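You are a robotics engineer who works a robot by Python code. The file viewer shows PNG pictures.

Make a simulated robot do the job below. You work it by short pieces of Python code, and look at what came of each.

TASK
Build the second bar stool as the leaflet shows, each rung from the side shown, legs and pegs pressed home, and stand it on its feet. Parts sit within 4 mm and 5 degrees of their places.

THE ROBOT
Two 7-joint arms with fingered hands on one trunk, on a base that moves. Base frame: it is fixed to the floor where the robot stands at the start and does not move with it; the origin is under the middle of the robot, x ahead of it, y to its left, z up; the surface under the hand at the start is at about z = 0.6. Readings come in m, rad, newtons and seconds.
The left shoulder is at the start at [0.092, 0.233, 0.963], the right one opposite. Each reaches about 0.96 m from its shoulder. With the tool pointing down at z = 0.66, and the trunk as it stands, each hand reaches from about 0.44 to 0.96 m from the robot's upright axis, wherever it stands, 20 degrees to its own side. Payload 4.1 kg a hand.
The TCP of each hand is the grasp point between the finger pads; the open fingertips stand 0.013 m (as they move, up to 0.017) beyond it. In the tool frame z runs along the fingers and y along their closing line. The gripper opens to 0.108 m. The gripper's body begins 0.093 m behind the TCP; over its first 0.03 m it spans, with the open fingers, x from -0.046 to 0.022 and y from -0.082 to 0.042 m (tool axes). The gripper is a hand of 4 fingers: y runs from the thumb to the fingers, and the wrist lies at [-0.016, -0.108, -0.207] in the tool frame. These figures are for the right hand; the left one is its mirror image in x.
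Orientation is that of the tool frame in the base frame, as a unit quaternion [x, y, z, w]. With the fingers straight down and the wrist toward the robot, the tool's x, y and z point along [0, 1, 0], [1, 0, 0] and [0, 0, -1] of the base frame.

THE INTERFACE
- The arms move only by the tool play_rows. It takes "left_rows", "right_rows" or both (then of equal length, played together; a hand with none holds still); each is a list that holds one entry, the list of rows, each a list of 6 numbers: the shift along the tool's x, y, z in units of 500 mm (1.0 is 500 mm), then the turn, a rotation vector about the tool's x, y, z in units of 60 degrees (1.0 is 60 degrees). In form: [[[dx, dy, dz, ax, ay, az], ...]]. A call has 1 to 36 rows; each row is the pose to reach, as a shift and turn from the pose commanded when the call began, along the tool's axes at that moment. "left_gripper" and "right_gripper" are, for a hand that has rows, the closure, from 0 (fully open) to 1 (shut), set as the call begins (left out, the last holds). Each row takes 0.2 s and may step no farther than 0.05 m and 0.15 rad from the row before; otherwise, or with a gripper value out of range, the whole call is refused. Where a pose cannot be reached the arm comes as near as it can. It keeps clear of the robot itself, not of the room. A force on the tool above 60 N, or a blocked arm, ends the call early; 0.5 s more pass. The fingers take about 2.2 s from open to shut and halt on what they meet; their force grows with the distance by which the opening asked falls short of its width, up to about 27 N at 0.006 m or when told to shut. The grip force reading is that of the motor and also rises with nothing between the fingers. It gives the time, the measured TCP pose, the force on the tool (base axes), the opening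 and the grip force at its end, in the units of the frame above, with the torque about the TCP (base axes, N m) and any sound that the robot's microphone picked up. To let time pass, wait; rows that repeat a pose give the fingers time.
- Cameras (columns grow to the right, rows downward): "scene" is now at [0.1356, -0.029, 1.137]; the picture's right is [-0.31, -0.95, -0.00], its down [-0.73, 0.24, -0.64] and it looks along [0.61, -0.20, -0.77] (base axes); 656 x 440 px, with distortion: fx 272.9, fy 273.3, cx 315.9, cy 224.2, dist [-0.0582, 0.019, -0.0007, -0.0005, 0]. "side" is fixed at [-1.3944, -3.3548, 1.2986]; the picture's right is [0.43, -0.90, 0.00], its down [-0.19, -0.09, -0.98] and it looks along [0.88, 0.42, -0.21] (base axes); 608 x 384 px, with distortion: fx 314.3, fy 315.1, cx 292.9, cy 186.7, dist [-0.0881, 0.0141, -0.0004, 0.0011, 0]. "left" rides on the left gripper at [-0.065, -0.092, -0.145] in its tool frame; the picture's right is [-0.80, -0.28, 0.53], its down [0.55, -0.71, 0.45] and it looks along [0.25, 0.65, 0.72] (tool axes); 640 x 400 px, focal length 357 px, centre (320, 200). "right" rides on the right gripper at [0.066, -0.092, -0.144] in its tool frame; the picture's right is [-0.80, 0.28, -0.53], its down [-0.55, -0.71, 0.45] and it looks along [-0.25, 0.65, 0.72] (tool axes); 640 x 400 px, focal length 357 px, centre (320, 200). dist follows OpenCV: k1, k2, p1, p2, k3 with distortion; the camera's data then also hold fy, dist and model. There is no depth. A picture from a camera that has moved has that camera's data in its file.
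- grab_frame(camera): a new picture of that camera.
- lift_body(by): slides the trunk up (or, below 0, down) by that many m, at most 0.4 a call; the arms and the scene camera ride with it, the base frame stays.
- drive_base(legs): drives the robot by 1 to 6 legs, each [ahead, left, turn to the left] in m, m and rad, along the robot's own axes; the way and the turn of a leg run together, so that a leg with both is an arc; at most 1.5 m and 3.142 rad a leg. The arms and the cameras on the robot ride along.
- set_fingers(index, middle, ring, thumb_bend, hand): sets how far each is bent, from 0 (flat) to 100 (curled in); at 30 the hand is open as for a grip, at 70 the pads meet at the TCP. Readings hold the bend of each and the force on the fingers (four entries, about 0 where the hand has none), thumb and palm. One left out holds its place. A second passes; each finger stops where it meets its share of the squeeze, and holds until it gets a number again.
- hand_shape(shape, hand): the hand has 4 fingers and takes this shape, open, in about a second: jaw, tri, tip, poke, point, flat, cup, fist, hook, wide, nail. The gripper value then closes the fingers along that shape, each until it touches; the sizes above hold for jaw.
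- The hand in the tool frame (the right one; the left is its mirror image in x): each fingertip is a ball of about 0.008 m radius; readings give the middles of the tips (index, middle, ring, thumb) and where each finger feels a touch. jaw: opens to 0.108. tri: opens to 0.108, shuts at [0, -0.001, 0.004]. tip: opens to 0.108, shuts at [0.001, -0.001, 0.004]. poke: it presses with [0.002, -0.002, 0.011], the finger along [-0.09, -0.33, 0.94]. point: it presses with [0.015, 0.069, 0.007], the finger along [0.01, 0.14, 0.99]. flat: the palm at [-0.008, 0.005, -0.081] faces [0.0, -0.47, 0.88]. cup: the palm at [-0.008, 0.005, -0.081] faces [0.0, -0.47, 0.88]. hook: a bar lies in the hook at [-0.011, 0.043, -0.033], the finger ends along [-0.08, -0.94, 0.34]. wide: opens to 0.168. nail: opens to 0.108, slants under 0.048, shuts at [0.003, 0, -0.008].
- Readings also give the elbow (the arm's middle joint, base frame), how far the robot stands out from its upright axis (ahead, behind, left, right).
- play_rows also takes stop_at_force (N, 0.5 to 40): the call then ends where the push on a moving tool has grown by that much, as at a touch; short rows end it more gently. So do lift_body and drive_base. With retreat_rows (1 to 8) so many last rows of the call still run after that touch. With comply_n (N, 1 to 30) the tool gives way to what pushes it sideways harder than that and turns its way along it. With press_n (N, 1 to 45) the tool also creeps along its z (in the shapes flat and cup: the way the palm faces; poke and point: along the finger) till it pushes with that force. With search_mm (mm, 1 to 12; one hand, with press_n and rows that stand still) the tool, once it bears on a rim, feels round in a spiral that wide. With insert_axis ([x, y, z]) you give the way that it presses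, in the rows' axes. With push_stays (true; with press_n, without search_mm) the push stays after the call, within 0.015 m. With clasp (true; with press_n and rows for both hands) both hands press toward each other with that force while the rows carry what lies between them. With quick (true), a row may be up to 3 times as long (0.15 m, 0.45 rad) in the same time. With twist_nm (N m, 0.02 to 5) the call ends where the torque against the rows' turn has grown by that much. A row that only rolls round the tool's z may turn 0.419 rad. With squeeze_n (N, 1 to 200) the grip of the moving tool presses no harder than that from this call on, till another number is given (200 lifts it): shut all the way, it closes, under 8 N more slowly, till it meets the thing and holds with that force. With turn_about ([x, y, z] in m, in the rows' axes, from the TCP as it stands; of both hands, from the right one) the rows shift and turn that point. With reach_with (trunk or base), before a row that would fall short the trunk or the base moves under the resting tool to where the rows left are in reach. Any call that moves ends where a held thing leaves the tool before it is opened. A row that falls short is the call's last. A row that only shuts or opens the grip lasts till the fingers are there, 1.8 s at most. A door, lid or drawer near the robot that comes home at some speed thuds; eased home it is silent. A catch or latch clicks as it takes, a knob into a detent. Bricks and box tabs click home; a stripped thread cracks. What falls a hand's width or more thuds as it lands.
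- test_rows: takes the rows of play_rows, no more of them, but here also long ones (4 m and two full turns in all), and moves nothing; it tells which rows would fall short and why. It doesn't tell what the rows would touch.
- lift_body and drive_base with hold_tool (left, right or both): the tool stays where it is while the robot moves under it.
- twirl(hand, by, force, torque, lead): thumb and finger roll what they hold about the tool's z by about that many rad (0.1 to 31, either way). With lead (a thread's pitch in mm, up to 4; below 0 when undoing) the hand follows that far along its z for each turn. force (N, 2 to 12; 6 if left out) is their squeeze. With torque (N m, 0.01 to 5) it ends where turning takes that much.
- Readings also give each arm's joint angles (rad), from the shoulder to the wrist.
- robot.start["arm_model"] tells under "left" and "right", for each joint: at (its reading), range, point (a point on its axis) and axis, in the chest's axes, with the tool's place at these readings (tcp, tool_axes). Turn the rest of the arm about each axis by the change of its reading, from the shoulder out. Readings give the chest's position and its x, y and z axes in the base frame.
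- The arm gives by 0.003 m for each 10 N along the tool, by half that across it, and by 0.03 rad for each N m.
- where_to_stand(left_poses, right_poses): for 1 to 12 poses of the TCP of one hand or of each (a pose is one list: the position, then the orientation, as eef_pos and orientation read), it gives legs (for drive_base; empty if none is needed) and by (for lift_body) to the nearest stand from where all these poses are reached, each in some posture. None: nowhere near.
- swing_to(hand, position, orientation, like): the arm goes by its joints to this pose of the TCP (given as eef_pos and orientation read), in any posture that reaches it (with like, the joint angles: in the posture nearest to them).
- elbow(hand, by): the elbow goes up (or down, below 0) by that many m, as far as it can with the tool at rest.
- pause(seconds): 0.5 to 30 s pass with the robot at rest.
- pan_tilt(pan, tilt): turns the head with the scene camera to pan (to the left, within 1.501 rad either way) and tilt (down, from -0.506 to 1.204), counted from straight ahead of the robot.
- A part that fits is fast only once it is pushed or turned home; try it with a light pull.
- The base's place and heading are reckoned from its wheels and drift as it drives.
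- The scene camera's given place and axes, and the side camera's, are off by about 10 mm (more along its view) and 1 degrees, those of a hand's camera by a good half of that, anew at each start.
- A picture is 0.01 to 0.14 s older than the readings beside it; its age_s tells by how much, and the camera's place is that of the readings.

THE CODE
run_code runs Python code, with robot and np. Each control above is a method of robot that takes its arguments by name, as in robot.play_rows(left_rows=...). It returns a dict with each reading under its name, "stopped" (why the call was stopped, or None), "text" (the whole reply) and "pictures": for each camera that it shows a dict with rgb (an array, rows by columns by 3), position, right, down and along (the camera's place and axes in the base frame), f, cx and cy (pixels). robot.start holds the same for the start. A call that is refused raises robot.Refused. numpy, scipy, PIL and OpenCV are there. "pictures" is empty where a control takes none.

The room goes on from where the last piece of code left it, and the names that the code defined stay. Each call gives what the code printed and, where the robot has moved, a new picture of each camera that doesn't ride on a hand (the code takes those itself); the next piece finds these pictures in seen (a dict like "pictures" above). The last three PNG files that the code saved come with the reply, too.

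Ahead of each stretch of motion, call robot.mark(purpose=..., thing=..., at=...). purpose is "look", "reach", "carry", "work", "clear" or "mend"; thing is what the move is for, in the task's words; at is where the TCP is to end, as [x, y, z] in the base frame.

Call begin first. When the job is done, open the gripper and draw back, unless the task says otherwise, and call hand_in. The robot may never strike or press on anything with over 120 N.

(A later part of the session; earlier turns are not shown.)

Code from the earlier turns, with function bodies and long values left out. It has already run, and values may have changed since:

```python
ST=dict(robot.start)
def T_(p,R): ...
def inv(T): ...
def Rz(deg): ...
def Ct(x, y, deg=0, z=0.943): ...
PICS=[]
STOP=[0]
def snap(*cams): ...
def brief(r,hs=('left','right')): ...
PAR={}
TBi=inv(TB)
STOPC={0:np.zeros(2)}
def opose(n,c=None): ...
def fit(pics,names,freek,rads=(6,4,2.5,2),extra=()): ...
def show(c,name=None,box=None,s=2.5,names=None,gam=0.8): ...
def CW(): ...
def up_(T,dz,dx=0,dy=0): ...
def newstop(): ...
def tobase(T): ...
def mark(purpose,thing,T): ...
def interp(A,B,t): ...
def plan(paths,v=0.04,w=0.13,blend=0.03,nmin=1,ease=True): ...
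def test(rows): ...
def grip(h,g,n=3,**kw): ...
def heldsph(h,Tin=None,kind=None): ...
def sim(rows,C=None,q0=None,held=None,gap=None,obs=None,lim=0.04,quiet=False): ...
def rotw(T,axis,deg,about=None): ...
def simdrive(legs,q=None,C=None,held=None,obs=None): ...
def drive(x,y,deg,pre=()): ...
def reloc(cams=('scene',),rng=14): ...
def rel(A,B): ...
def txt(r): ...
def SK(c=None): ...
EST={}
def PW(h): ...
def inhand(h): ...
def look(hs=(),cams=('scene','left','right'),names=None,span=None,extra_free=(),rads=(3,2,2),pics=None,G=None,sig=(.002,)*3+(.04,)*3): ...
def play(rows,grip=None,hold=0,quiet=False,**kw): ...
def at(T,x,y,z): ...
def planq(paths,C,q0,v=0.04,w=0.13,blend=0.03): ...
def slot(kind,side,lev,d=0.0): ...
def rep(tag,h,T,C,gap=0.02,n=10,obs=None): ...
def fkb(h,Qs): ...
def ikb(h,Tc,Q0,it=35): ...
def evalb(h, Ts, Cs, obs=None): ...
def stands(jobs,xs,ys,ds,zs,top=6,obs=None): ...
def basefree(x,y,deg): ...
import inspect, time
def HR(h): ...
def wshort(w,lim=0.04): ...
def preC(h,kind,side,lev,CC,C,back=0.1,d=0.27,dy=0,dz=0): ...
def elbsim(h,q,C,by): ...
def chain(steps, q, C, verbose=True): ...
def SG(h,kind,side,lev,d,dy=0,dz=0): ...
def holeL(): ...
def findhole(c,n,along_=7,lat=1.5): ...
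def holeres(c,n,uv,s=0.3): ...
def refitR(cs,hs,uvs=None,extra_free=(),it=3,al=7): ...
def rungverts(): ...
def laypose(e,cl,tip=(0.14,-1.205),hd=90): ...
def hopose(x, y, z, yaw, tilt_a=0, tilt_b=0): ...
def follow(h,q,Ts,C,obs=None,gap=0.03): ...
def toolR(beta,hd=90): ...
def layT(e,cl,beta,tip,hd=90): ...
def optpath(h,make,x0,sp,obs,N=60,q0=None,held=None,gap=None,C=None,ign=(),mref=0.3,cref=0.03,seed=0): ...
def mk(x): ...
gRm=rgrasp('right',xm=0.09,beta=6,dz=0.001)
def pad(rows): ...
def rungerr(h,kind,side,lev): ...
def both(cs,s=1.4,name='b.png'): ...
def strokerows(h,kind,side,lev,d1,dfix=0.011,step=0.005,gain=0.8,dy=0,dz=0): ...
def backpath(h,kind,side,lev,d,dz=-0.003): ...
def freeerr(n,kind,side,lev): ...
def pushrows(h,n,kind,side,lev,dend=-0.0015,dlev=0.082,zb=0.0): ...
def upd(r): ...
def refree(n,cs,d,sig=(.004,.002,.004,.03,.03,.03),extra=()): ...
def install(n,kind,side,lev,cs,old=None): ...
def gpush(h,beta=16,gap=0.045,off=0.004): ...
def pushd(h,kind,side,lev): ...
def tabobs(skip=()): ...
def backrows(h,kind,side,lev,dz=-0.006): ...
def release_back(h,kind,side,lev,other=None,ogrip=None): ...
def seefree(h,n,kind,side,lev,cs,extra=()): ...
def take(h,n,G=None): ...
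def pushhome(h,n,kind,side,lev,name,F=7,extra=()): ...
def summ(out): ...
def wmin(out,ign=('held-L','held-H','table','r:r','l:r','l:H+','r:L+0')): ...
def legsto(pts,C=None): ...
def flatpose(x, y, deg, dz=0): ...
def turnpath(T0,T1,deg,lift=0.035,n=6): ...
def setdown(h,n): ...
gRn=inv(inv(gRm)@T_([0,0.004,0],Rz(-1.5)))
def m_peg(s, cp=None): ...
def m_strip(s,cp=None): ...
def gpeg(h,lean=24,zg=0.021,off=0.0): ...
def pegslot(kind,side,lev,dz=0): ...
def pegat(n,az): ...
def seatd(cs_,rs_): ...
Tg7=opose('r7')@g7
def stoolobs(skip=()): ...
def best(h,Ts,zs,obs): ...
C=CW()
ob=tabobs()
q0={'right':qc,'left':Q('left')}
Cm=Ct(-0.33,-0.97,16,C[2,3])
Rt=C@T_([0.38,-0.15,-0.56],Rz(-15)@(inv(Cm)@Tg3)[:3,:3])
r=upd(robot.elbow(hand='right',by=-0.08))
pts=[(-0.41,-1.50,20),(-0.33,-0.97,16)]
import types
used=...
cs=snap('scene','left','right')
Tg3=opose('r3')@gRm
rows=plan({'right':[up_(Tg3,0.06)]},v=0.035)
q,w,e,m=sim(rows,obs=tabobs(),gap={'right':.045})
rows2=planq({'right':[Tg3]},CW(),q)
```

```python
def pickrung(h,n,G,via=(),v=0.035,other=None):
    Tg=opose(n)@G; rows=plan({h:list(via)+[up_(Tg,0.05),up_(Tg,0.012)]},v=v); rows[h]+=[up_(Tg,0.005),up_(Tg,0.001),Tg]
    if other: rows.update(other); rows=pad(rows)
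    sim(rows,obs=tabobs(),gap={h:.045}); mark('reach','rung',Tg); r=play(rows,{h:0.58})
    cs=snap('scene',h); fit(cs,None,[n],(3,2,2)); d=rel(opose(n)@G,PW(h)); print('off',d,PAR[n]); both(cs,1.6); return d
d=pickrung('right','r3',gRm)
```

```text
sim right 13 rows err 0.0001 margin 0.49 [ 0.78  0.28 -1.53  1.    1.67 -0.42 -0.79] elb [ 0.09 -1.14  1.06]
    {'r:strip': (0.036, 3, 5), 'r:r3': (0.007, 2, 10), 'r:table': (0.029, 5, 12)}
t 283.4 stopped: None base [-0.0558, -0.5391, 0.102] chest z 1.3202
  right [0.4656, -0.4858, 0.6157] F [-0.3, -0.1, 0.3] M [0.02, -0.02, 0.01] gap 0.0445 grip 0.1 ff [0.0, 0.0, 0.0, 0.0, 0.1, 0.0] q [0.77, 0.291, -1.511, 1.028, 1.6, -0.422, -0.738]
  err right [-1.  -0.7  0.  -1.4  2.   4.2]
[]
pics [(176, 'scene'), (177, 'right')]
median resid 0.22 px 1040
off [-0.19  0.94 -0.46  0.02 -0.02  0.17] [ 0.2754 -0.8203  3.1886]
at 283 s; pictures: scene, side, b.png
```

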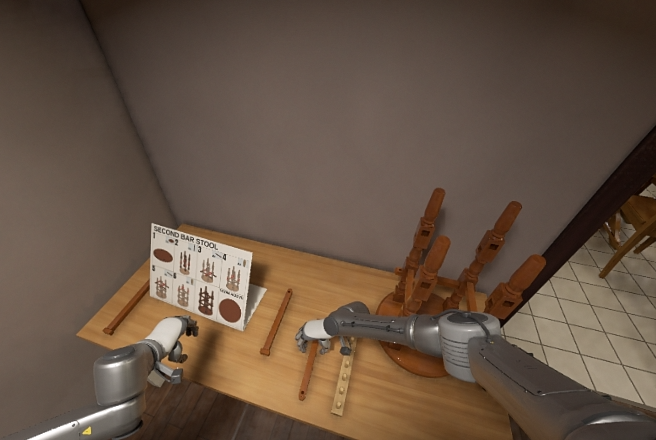

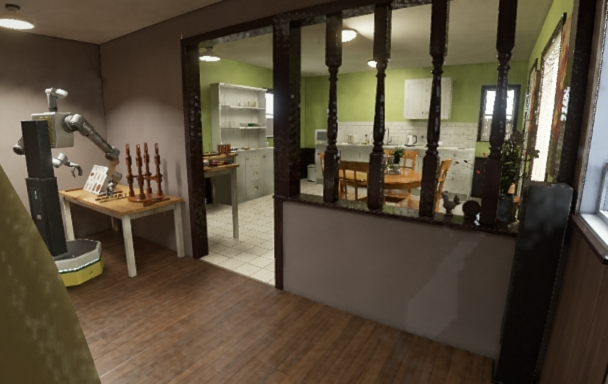

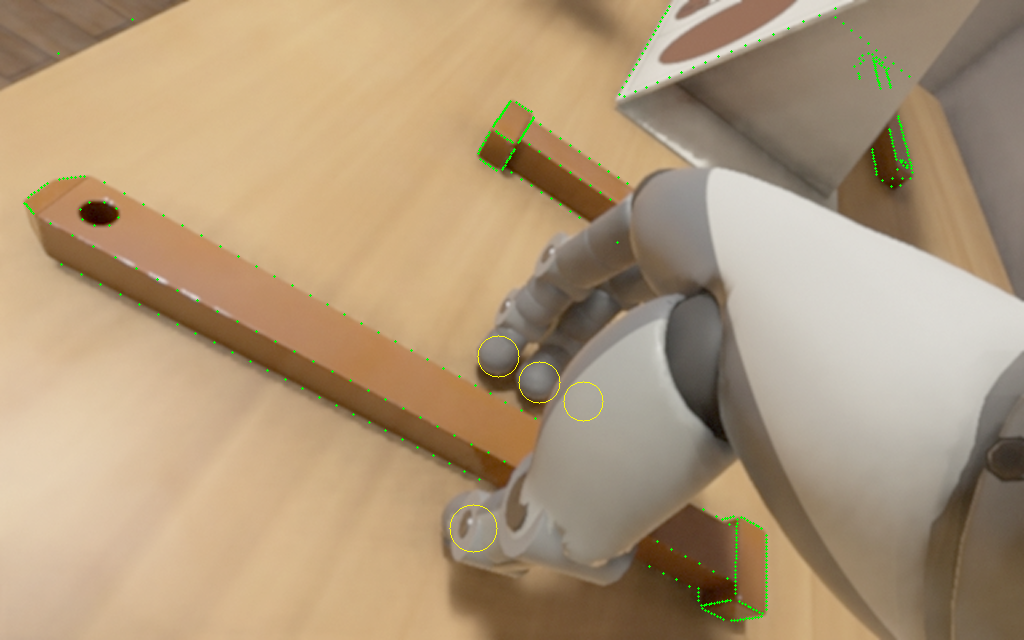

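```python
import inspect,time
print(brief(ST) if callable(brief) else '')
```

```text
t 283.4 stopped: None base [-0.0558, -0.5391, 0.102] chest z 1.3202
  left [0.3508, -0.1665, 0.8196] F [0.4, -0.7, 0.5] M [0.0, 0.01, 0.0] gap 0.0447 grip 0.0 ff [0.1, 0.0, 0.1, 0.0, 0.1, 0.0] q [-0.047, 1.084, -0.899, 2.086, -0.276, -0.855, 1.438]
  right [0.4656, -0.4858, 0.6157] F [-0.3, -0.1, 0.3] M [0.02, -0.02, 0.01] gap 0.0445 grip 0.1 ff [0.0, 0.0, 0.0, 0.0, 0.1, 0.0] q [0.77, 0.291, -1.511, 1.028, 1.6, -0.422, -0.738]
None
at 283 s; pictures: none, as the robot has not moved
```

```python
Tg3=PW('right')
mark('reach','rung',Tg3)
r=grip('right',1.0,4); take('right','r3')
Rpre=slot('L',-1,0,0.265)@gRn
path=[up_(Tg3,0.08), at(rotw(Tg3,[0,0,1],-60),0.05,-1.08,0.76), at(Rpre,0.11,-1.44,0.785), Rpre]
rows=plan({'right':path})
print(len(rows['right']))
sim(rows,obs=tabobs(),held={'right':heldsph('right')})
```

```text
t 285.7 stopped: None base [-0.0558, -0.5391, 0.101] chest z 1.3202
  right [0.4657, -0.4856, 0.6157] F [-0.7, 0.6, 1.6] M [0.01, 0.02, 0.05] gap 0.0131 grip 26.8 ff [13.1, 8.0, 2.6, 0.0, 23.8, 0.0] q [0.77, 0.291, -1.511, 1.028, 1.6, -0.422, -0.737]
  tips [[0.0079, 0.0123, 0.0039], [-0.0108, 0.0123, 0.0035], [-0.0273, 0.0131, -0.0004], [-0.0003, -0.0181, 0.0038]] ['left_mean force: [-0.05, 0.08, 0.03]', 'right_mean force: [0.04, 0.02, 0.34]', 'right_touch: [[0.008, 0.0084, 0.003], [-0.0099, 0.0071, 0.0044], [-0.028, 0.0071, 0.0], [-0.001, -0.0139, 0.0033]]']
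25
  sim right 25 rows err 0.0001 margin 0.39 [-0.12  1.31 -0.7   1.53  0.4  -0.2   1.2 ] elb [-0.1  -1.53  1.2 ]
    {'r:held-table': (0.016, 4, 0), 'r:L-1+1': (0.037, 25, 1), 'r:held-L-1-1': (0.01, 17, 23), 'r:held-H-0': (0.028, 17, 22)}
at 286 s; pictures: scene, side
```

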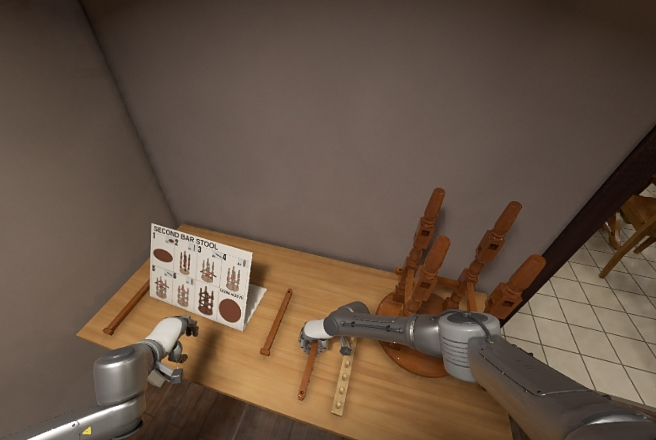

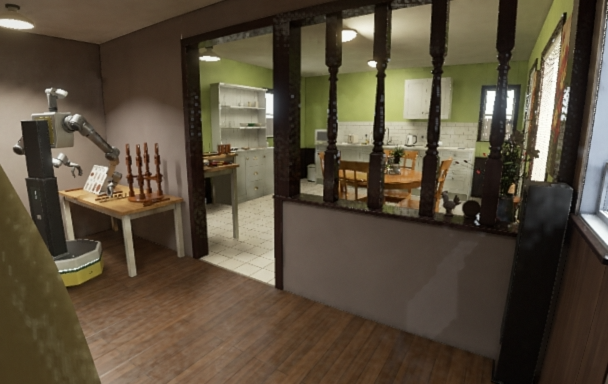

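```python
print(Rpre[:3,3], Tg3[:3,3])
for p in [[up_(Tg3,0.08), at(rotw(Tg3,[0,0,1],-60),0.04,-1.10,0.76), at(Rpre,0.11,-1.47,0.785), Rpre],
          [up_(Tg3,0.08), at(rotw(Tg3,[0,0,1],-60),0.04,-1.10,0.76), at(Rpre,0.12,-1.46,0.785), Rpre],
          [up_(Tg3,0.08), at(rotw(Tg3,[0,0,1],-60),0.05,-1.08,0.76), at(Rpre,0.13,-1.43,0.785), Rpre]]:
    rows=plan({'right':p}); sim(rows,obs=tabobs(),held={'right':heldsph('right')})
    for i in range(12,len(rows['right'])):
        H=rows['right'][i]@inhand('right'); print(i,(H@[0,0,0,1])[:3].round(3),(H@[.252,0,0,1])[:3].round(3))
```

```text
[ 0.2682 -1.4522  0.7892] [ 0.1767 -0.824   0.6162]
  sim right 25 rows err 0.0001 margin 0.38 [-0.12  1.31 -0.7   1.53  0.39 -0.2   1.22] elb [-0.1  -1.53  1.2 ]
    {'r:held-table': (0.016, 4, 0), 'r:L-1+1': (0.036, 25, 1), 'r:held-L-1-1': (0.011, 17, 24), 'r:held-H-0': (0.029, 17, 24)}
12 [ 0.099 -1.286  0.76 ] [-0.007 -1.057  0.76 ]
13 [ 0.101 -1.326  0.763] [ 0.008 -1.091  0.763]
14 [ 0.103 -1.366  0.765] [ 0.023 -1.127  0.765]
15 [ 0.105 -1.406  0.768] [ 0.039 -1.162  0.768]
16 [ 0.107 -1.445  0.77 ] [ 0.054 -1.199  0.77 ]
17 [ 0.108 -1.484  0.773] [ 0.07  -1.235  0.773]
18 [ 0.11  -1.523  0.775] [ 0.086 -1.272  0.776]
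19 [ 0.118 -1.559  0.778] [ 0.107 -1.307  0.778]
20 [ 0.154 -1.564  0.78 ] [ 0.146 -1.312  0.78 ]
21 [ 0.193 -1.56   0.781] [ 0.185 -1.308  0.781]
22 [ 0.232 -1.555  0.782] [ 0.224 -1.303  0.782]
23 [ 0.257 -1.552  0.782] [ 0.249 -1.301  0.783]
24 [ 0.27  -1.551  0.783] [ 0.262 -1.299  0.783]
  sim right 24 rows err 0.0002 margin 0.38 [-0.12  1.31 -0.7   1.53  0.39 -0.2   1.21] elb [-0.1  -1.53  1.2 ]
    {'r:held-table': (0.017, 4, 0), 'r:L-1+1': (0.036, 25, 1), 'r:held-L-1-1': (0.011, 17, 23), 'r:held-H-0': (0.029, 17, 22)}
12 [ 0.102 -1.298  0.761] [ 0.002 -1.067  0.761]
13 [ 0.106 -1.338  0.764] [ 0.019 -1.102  0.764]
14 [ 0.109 -1.379  0.766] [ 0.036 -1.138  0.767]
15 [ 0.112 -1.42   0.769] [ 0.053 -1.175  0.769]
16 [ 0.115 -1.46   0.772] [ 0.07  -1.212  0.772]
17 [ 0.118 -1.499  0.774] [ 0.088 -1.249  0.775]
18 [ 0.122 -1.538  0.777] [ 0.106 -1.287  0.777]
19 [ 0.151 -1.557  0.779] [ 0.143 -1.305  0.779]
20 [ 0.191 -1.555  0.78 ] [ 0.183 -1.303  0.781]
21 [ 0.231 -1.553  0.782] [ 0.223 -1.301  0.782]
22 [ 0.257 -1.552  0.782] [ 0.249 -1.3    0.782]
23 [ 0.27  -1.551  0.783] [ 0.262 -1.299  0.783]
  sim right 24 rows err 0.0002 margin 0.39 [-0.13  1.31 -0.69  1.54  0.41 -0.21  1.19] elb [-0.11 -1.53  1.2 ]
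    {'r:held-table': (0.016, 4, 0), 'r:L-1+1': (0.036, 25, 1), 'r:held-L-1-1': (0.009, 17, 22), 'r:held-H-0': (0.026, 17, 21)}
12 [ 0.112 -1.27   0.761] [ 0.01  -1.039  0.761]
13 [ 0.115 -1.31   0.763] [ 0.027 -1.074  0.764]
14 [ 0.118 -1.35   0.766] [ 0.044 -1.109  0.766]
15 [ 0.122 -1.389  0.769] [ 0.061 -1.145  0.769]
16 [ 0.125 -1.428  0.771] [ 0.078 -1.181  0.772]
17 [ 0.128 -1.467  0.774] [ 0.096 -1.217  0.774]
18 [ 0.131 -1.506  0.777] [ 0.114 -1.254  0.777]
19 [ 0.155 -1.532  0.779] [ 0.147 -1.28   0.779]
20 [ 0.193 -1.539  0.78 ] [ 0.185 -1.287  0.78 ]
21 [ 0.232 -1.545  0.782] [ 0.224 -1.293  0.782]
22 [ 0.257 -1.549  0.782] [ 0.25  -1.297  0.782]
23 [ 0.27  -1.551  0.783] [ 0.262 -1.299  0.783]
at 286 s; pictures: none, as the robot has not moved
```

```python
path=[up_(Tg3,0.08), at(rotw(Tg3,[0,0,1],-60),0.05,-1.08,0.76), at(Rpre,0.11,-1.45,0.785), Rpre]
rows=plan({'right':path})
mark('carry','rung',Rpre)
r=play(rows)
cs=look(('right',),span=[.002,.002,.002,.02,.02,.04],G={'right':inv(gRn)})
A=rungerr('right','L',-1,0)
both(cs)
```

```text
t 291.2 stopped: None base [-0.0559, -0.5391, 0.101] chest z 1.3192
  right [0.4502, -1.1246, 0.7879] F [-0.6, -1.0, 0.3] M [-0.04, -0.01, -0.01] gap 0.0123 grip 26.5 ff [13.4, 8.9, 2.3, 0.0, 24.5, 0.1] q [-0.143, 1.3, -0.646, 1.552, 0.489, -0.23, 1.093]
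  err right [-2.   4.7  1.3  1.5 -2.8 -4.6]
[]
pics [(178, 'scene'), (179, 'left'), (180, 'right')]
median resid 0.23 px 1555
  inhand right change [  0.3  -0.    0.4  39.3 -20.5  25.8] sd [ 0.3  0.2  0.2 12.1  3.8  2.5]
  pic d [array([ 0. ,  0.6,  0.4,  0. , -0.1,  0.3]), array([ 0.3,  0.6,  1.9, -0.8, -0.6, -1.3]), array([-1.3,  0.3, -1.1, -1.4, -0.5,  1.4])]
  d 267.3 tip(x,y,z) [-15.4  -1.8  -5. ] head(y,z) [ 2.8 -0. ] rot [ 2.56  1.1  -1.05]
at 291 s; pictures: scene, side, b.png
```

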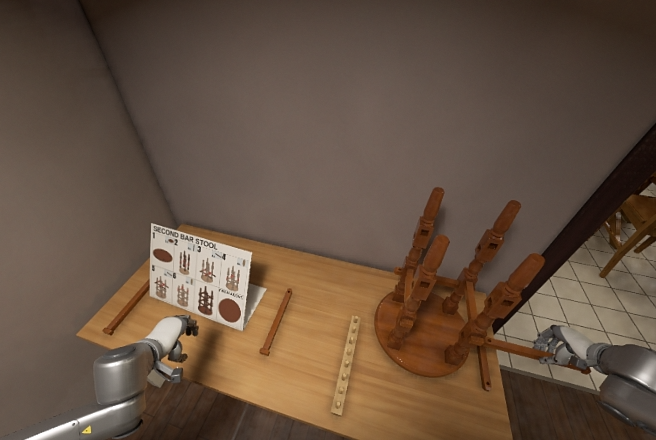

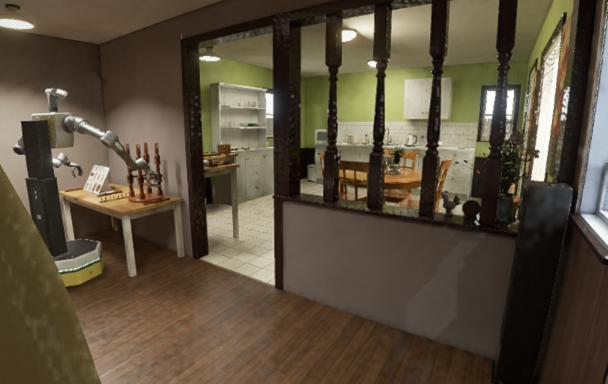

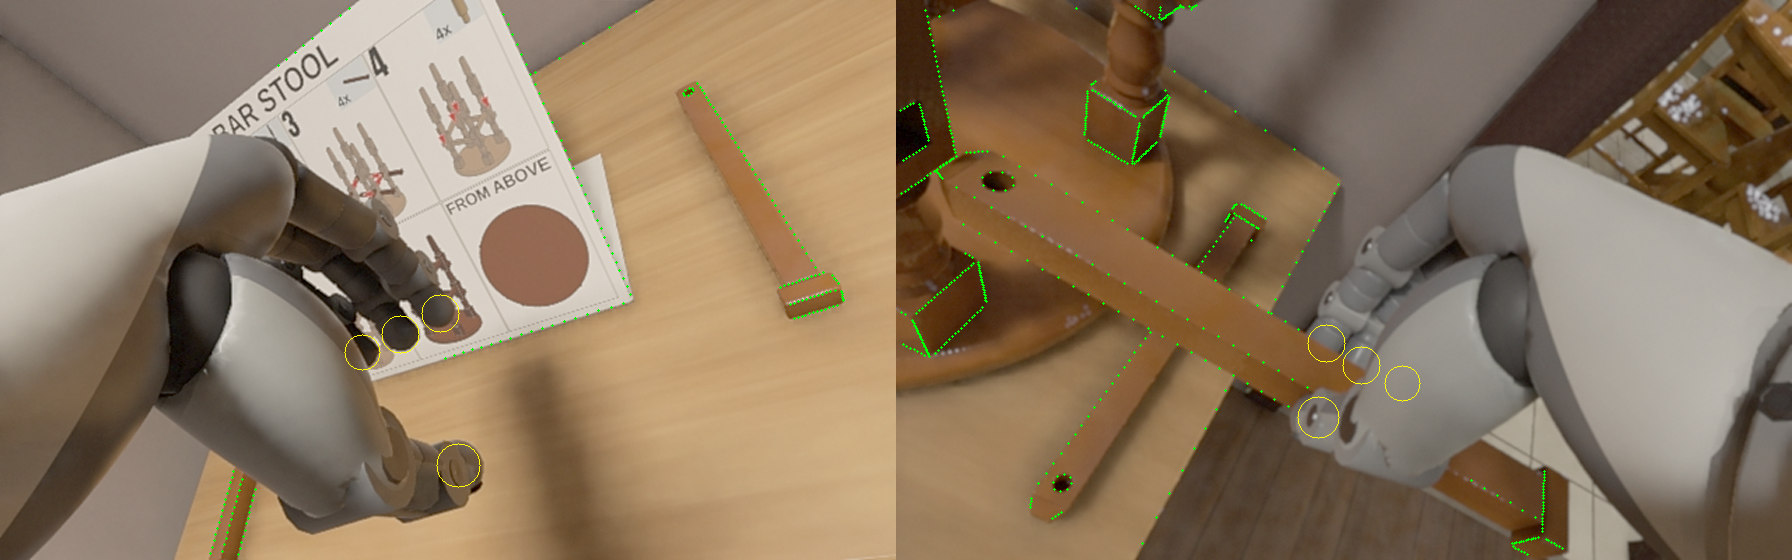

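```python
print(rel(Rpre,PW('right')))
rr=strokerows('right','L',-1,0,0.133,dfix=0.009,gain=0.85)
for T in rr[:5]+rr[-1:]:
    A=inv(slot('L',-1,0))@T@inhand('right'); print(((A@[.252,0,0,1])[:3]*1000).round(1),(A[:3,3]*1000).round(1))
sim({'right':rr},obs=tabobs(),held={})
test({'right':rr})
```

```text
[-2.75 -0.74  1.38  0.21  0.15 -0.16]
[-12.4  -1.3  -3.6] [-264.3    2.    -0. ]
[-9.3 -0.8 -2.1] [-261.3    1.2   -0. ]
[-6.3 -0.3 -0.7] [-258.3    0.4   -0. ]
[ 3.3 -0.3 -0.7] [-248.7    0.4   -0. ]
[13.  -0.3 -0.7] [-239.     0.4   -0. ]
[119.   -0.3  -0.7] [-133.     0.4   -0. ]
  sim right 16 rows err 0.0002 margin 0.75 [-0.14  1.09 -0.55  1.76  0.25 -0.55  1.16] elb [-0.12 -1.5   1.13]
    {'r:L-1-1': (0.014, 0, 15), 'r:H-0': (0.022, 4, 15)}
  test: every row is in reach
right fingertips at the last pose, as now bent (base frame): [[0.488, -0.983, 0.787], [0.485, -1.0, 0.785], [0.482, -1.018, 0.788], [0.457, -0.987, 0.786]]
at 291 s; pictures: scene, side
```

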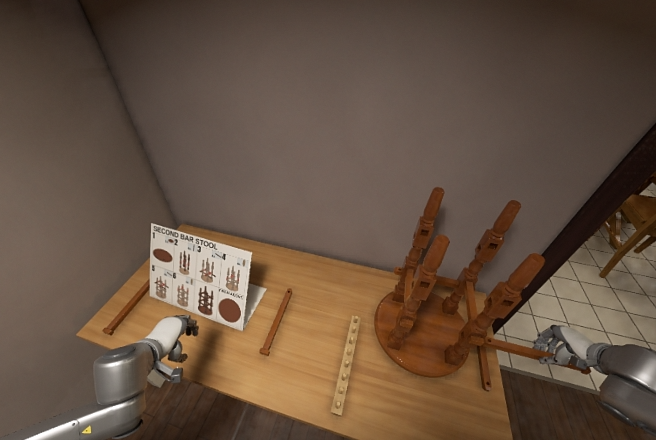

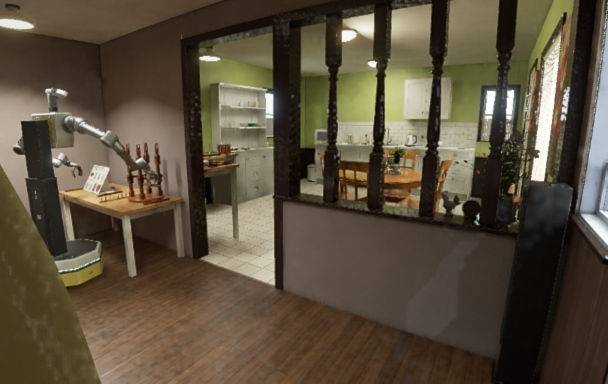

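```python
h='right'
mark('work','rung into the legs',rr[-1])
r=play({h:rr},stop_at_force=5)
cs=look(('right',),span=[.002,.002,.002,.02,.02,.03])
A=rungerr('right','L',-1,0)
both(cs)
```

```text
t 292.9 stopped: stopped in row 5 (right hand): the force on the tool changed by as much as was asked; the commanded pose now lies on the row's line, as far along as the tool got base [-0.0558, -0.539, 0.102] chest z 1.319
  right [0.4548, -1.1077, 0.7911] F [0.0, -0.7, -1.5] M [0.0, 0.0, -0.03] gap 0.0122 grip 27.4 ff [11.7, 8.7, 2.5, 0.0, 22.8, 0.1] q [-0.183, 1.257, -0.574, 1.573, 0.431, -0.234, 1.098]
  err right [ -4.  119.   -1.8  -2.2   2.1   5. ]
["stopped in row 5 (right hand): the force on the tool changed by as much as was asked; the commanded pose now lies on the row's line, as far along as the tool got"]
pics [(181, 'scene'), (182, 'left'), (183, 'right')]
median resid 0.25 px 1613
  inhand right change [  0.9  -0.9   0.3 -30.8   4.9 -42.4] sd [ 0.4  0.2  0.3 12.7  5.2  3.2]
  pic d [array([ 1.3,  0.7, -0.4,  0.1, -0.6,  0.4]), array([-0.2,  0.9,  0.4, -2.2, -1.4,  1.1]), array([-1.1,  0.1, -0.3,  2.2, -3.5,  1.4])]
  d 251.9 tip(x,y,z) [-0.   3.   1.4] head(y,z) [-5.3  0.3] rot [-1.79 -0.27  1.88]
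at 293 s; pictures: scene, side, b.png
```

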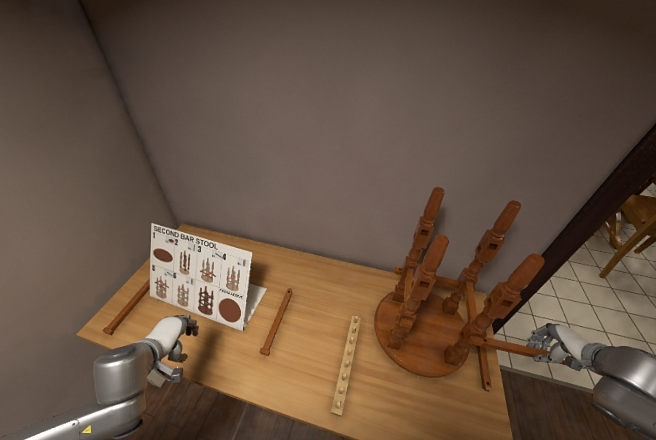

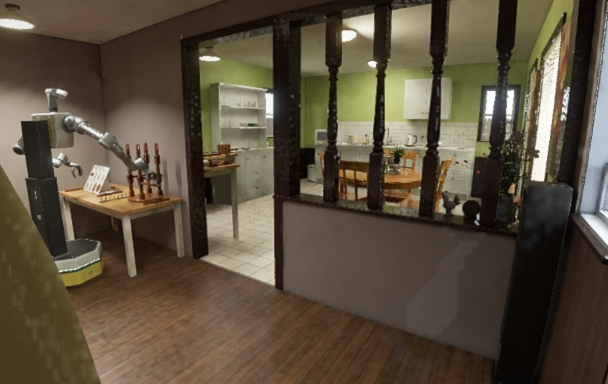

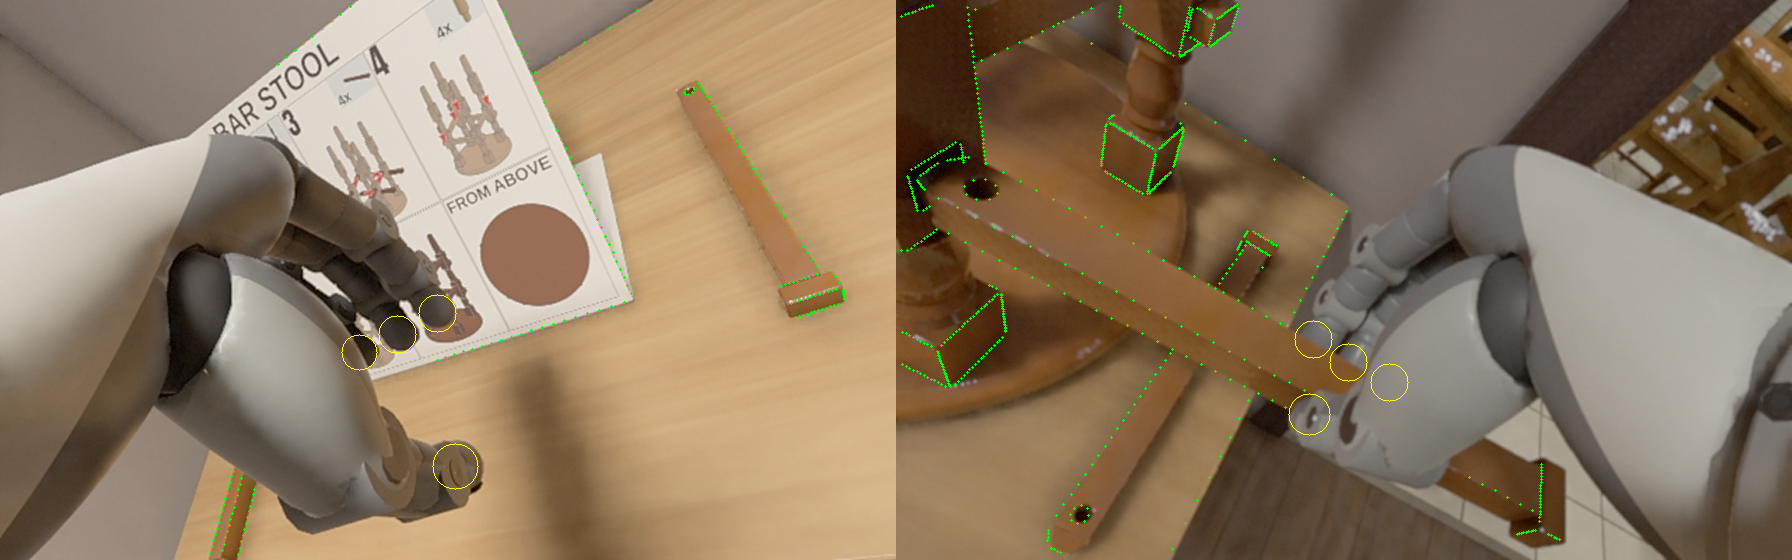

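```python
from PIL import Image
c=cs[2]; im=Image.fromarray(c['rgb']).crop((0,60,200,220)).resize((1000,800),Image.LANCZOS)
a=np.clip((np.array(im)/255.)**0.6*255,0,255).astype('uint8'); Image.fromarray(a).save('z.png')
print(r['right_force'] if 'right_force' in r else None, ST['right_fingertips'])
```

```text
None [[0.0087, 0.0121, 0.0039], [-0.0091, 0.0117, 0.0041], [-0.0274, 0.0116, 0.0001], [-0.0002, -0.0173, 0.0026]]
at 293 s; pictures: z.png
```

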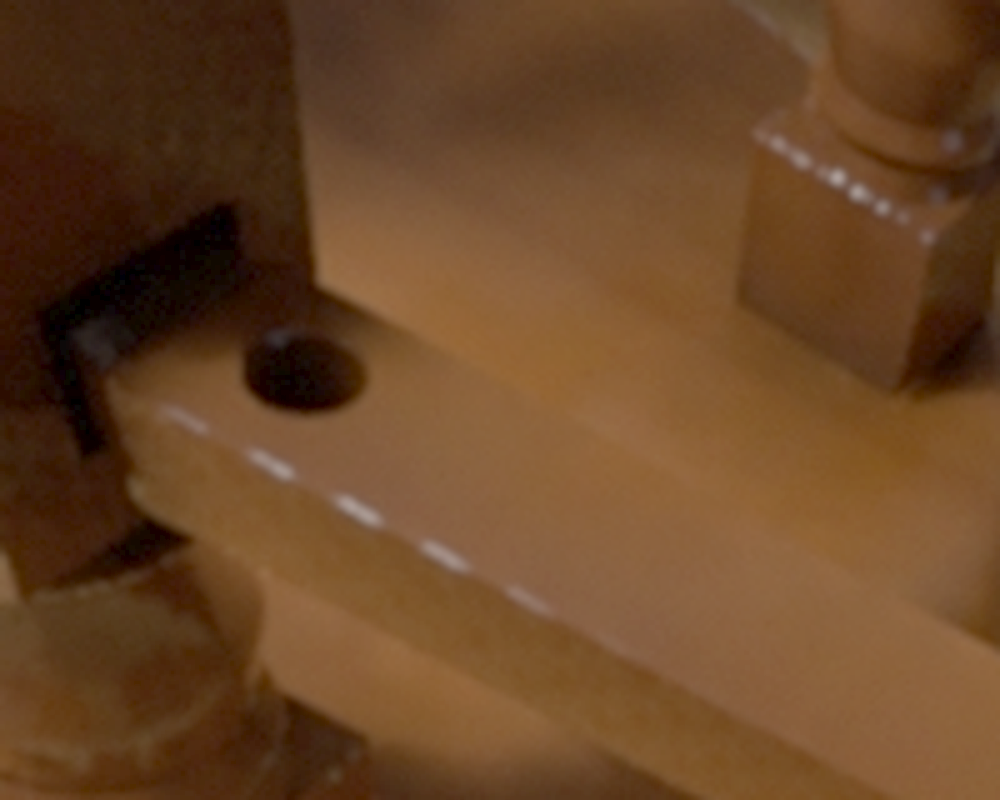

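```python
show(cs[2],'a.png',(0,40,160,200),6,gam=0.6)
show(PICS[180],'b.png',(0,40,160,200),6,gam=0.6)
```

```text
at 293 s; pictures: a.png, b.png
```

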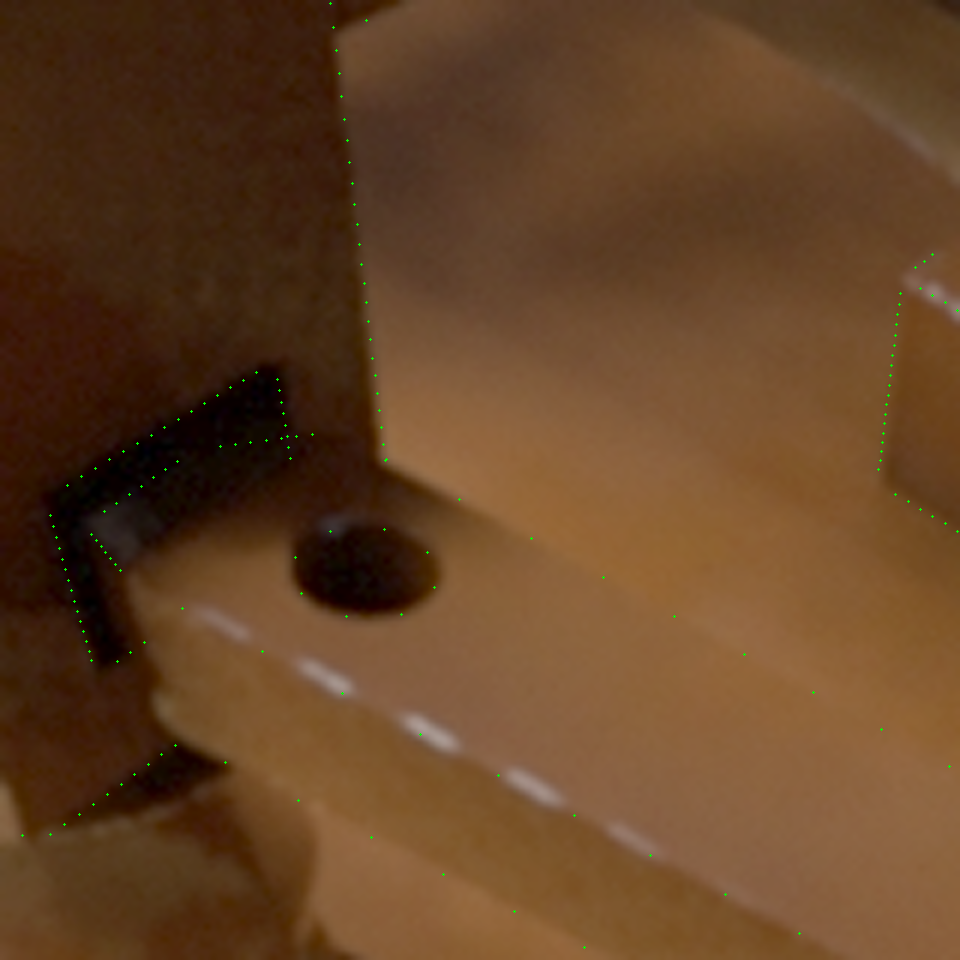

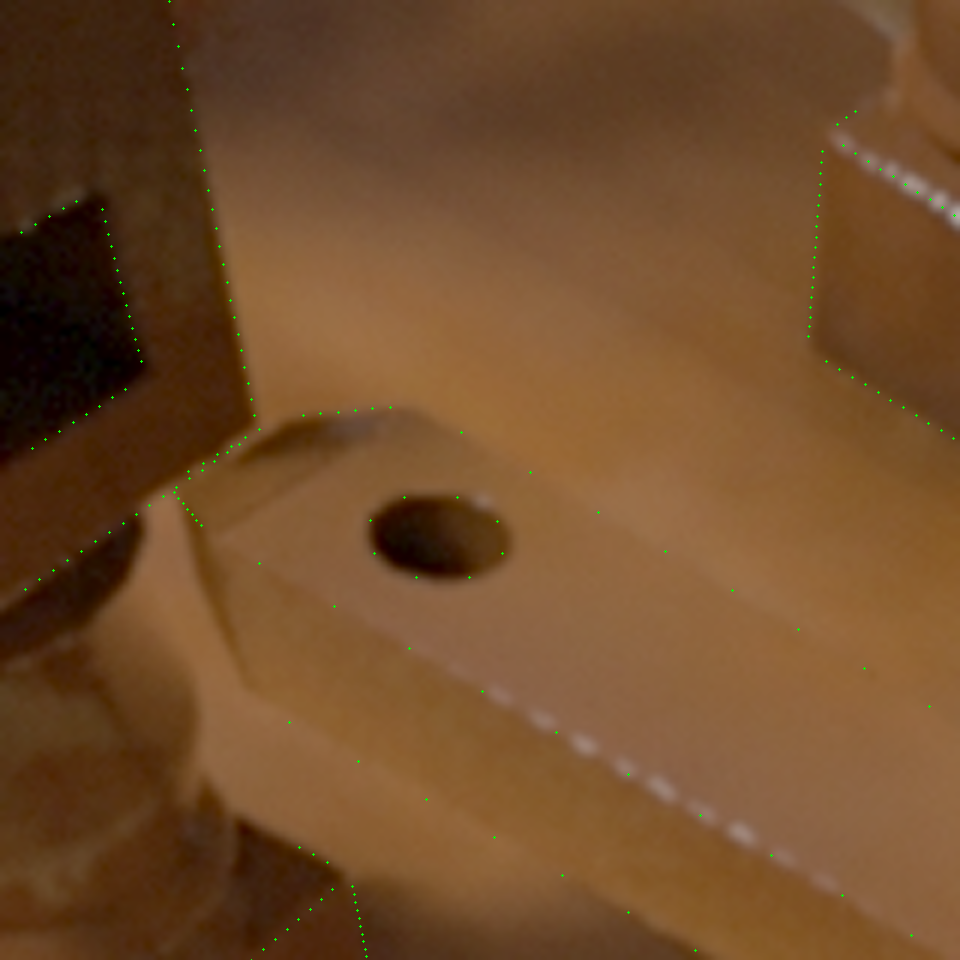

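```python
rr=strokerows('right','L',-1,0,0.133,dfix=0.001,gain=0.75)
rr=rr[:3]+[interp(rr[2],rr[3],0.5)]+rr[3:]
for T in rr[:6]+rr[-1:]:
    A=inv(slot('L',-1,0))@T@inhand('right'); print(((A@[.252,0,0,1])[:3]*1000).round(1),(A[:3,3]*1000).round(1))
mark('work','rung into the legs',rr[-1])
r=play({h:rr},stop_at_force=5)
cs=look(('right',),span=[.002,.002,.002,.02,.02,.03])
A=rungerr('right','L',-1,0)
both(cs)
```

```text
[0.4 2.3 1.1] [-251.6   -3.9    0.2]
[0.7 1.5 0.7] [-251.2   -2.6    0.2]
[1.1 0.8 0.4] [-250.9   -1.3    0.1]
[6.5 0.8 0.4] [-245.5   -1.3    0.1]
[11.8  0.8  0.4] [-240.2   -1.3    0.1]
[22.5  0.8  0.4] [-229.5   -1.3    0.1]
[119.    0.8   0.4] [-133.    -1.3    0.1]
t 298.7 stopped: None base [-0.0558, -0.5391, 0.101] chest z 1.3199
  right [0.4712, -0.9917, 0.788] F [1.2, -2.6, 0.6] M [0.08, 0.03, -0.04] gap 0.0127 grip 27.0 ff [14.9, 8.2, 3.0, 0.0, 24.2, 0.1] q [-0.138, 1.093, -0.541, 1.775, 0.265, -0.578, 1.169]
  err right [ 1.   1.   1.9  2.7  4.1 -2.3]
[]
pics [(184, 'scene'), (185, 'left'), (186, 'right')]
median resid 0.30 px 1722
  inhand right change [-0.4  0.1 -0.2  6.  19.1 29.3] sd [ 0.3  0.2  0.3 11.9  4.6  2.7]
  pic d [array([ 1. ,  0.6, -0.4,  0.1, -0.6,  0.4]), array([ 0.1, -0.1, -0.5, -0.1, -1.3, -1.6]), array([ 0.1, -0. ,  0.5,  1. , -2.7,  0.6])]
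  d 134.7 tip(x,y,z) [117.2  -1.3   2.2] head(y,z) [ 2.5 -3. ] rot [-0.07 -1.2  -0.88]
at 299 s; pictures: scene, side, b.png
```

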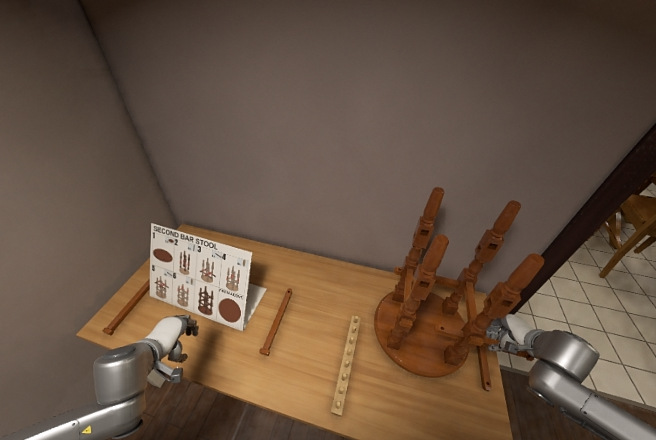

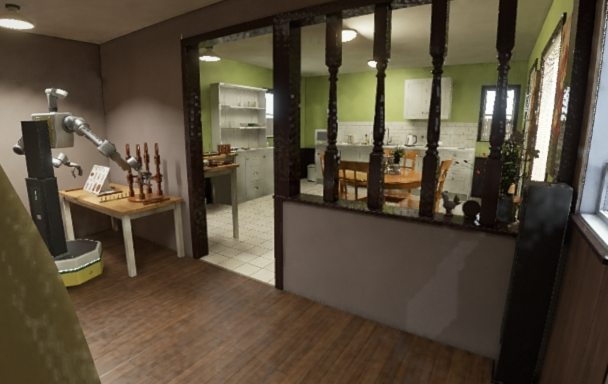

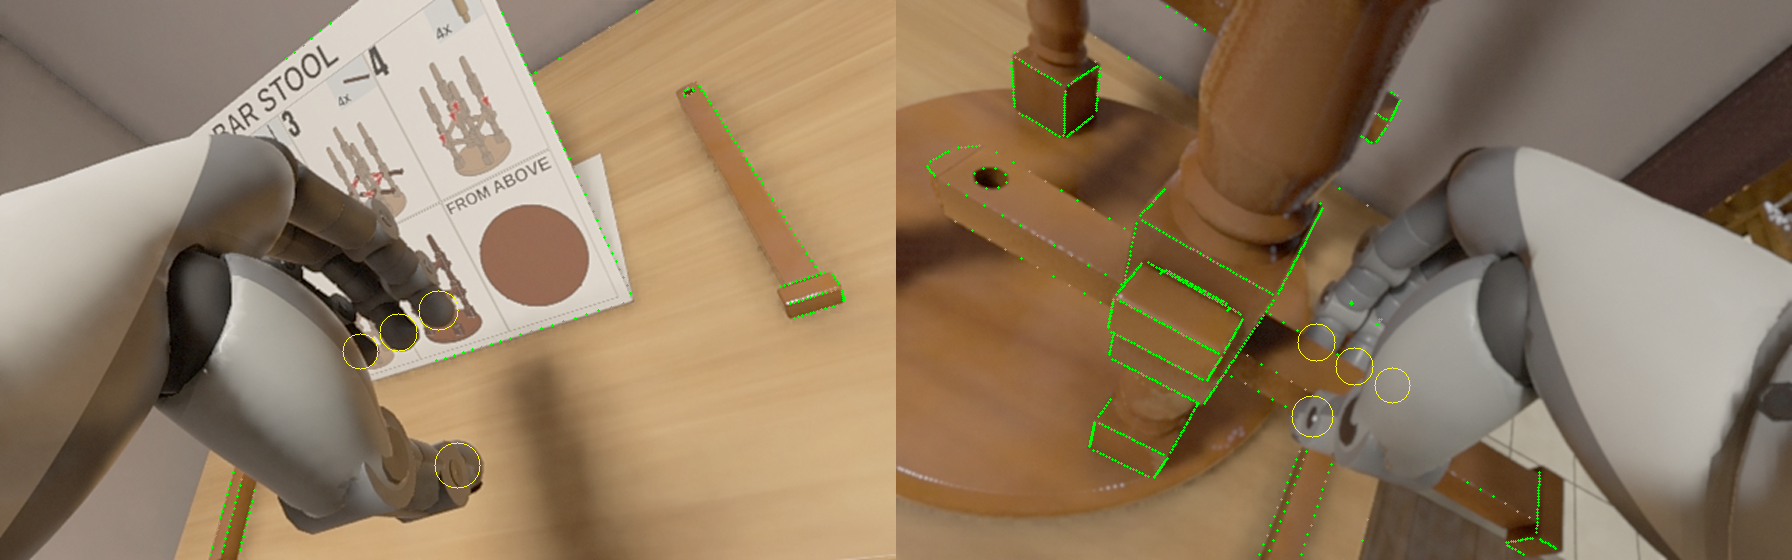

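```python
n=release_back(h,'L',-1,0)
cs=snap('scene','left','right'); A=seefree(h,n,'L',-1,0,cs)
both(cs)
```

```text
sim right 10 rows err 0.0001 margin 0.75 [-0.18  1.32 -0.7   1.51  0.67 -0.02  1.05] elb [-0.12 -1.54  1.21]
    {'r:L-1-1': (0.018, 0, 0), 'r:H-0': (0.025, 4, 0)}
t 302.4 stopped: None base [-0.0558, -0.5391, 0.102] chest z 1.3199
  right [0.4215, -1.1183, 0.7817] F [0.2, 0.0, -0.6] M [0.01, -0.03, 0.01] gap 0.0451 grip 0.0 ff [0.0, 0.0, 0.0, 0.1, 0.0, 0.1] q [-0.204, 1.318, -0.66, 1.536, 0.658, -0.047, 1.052]
  err right [-0.5 -2.3 -3.1  7.5 -2.   3.1]
[]
pics [(187, 'scene'), (188, 'left'), (189, 'right')]
median resid 0.26 px 1691
  d 134.1 tip(x,y,z) [117.7  -0.9   4.1] head(y,z) [ 2.7 -3.7] rot [-0.72 -1.77 -0.84]
  finger (np.float64(0.1388), array([-0.0035, -0.0053]))
at 302 s; pictures: scene, side, b.png
```

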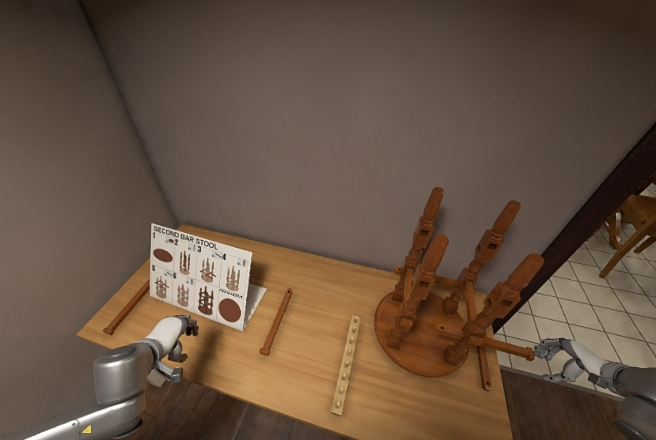

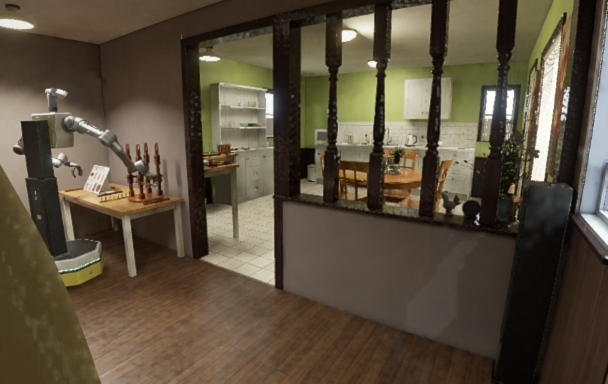

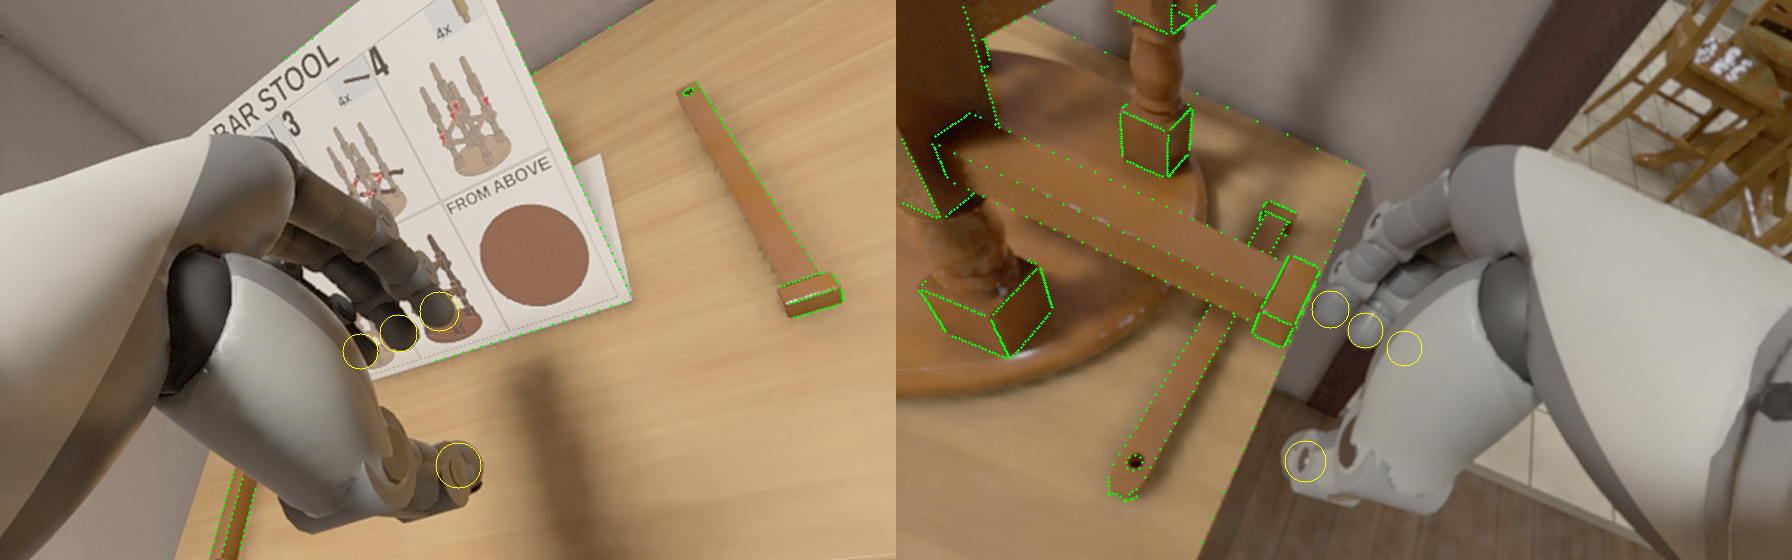

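```python
cs=pushhome(h,n,'L',-1,0,'L-0')
```

```text
t 308.9 stopped: None base [-0.0558, -0.5391, 0.101] chest z 1.3185
  right [0.4451, -0.9815, 0.7848] F [-0.6, -0.6, -0.3] M [-0.01, 0.02, -0.01] gap 0.0457 grip 0.1 ff [0.4, 0.0, 0.0, 0.1, 0.0, 0.1] q [-0.227, 1.093, -0.487, 1.796, 0.36, -0.456, 1.166]
  err right [-0.9  1.1 -0.1  4.   0.2 -0.2]
[]
[[0.0149, 0.0299, 0.0066], None, None, None] (np.float64(0.0), array([-0.0037, -0.0006]))
pics [(190, 'scene'), (191, 'left'), (192, 'right')]
median resid 0.27 px 1688
  flush (mm) [ 0.4 -0.5 -0.5]
at 309 s; pictures: scene, side, b.png
```

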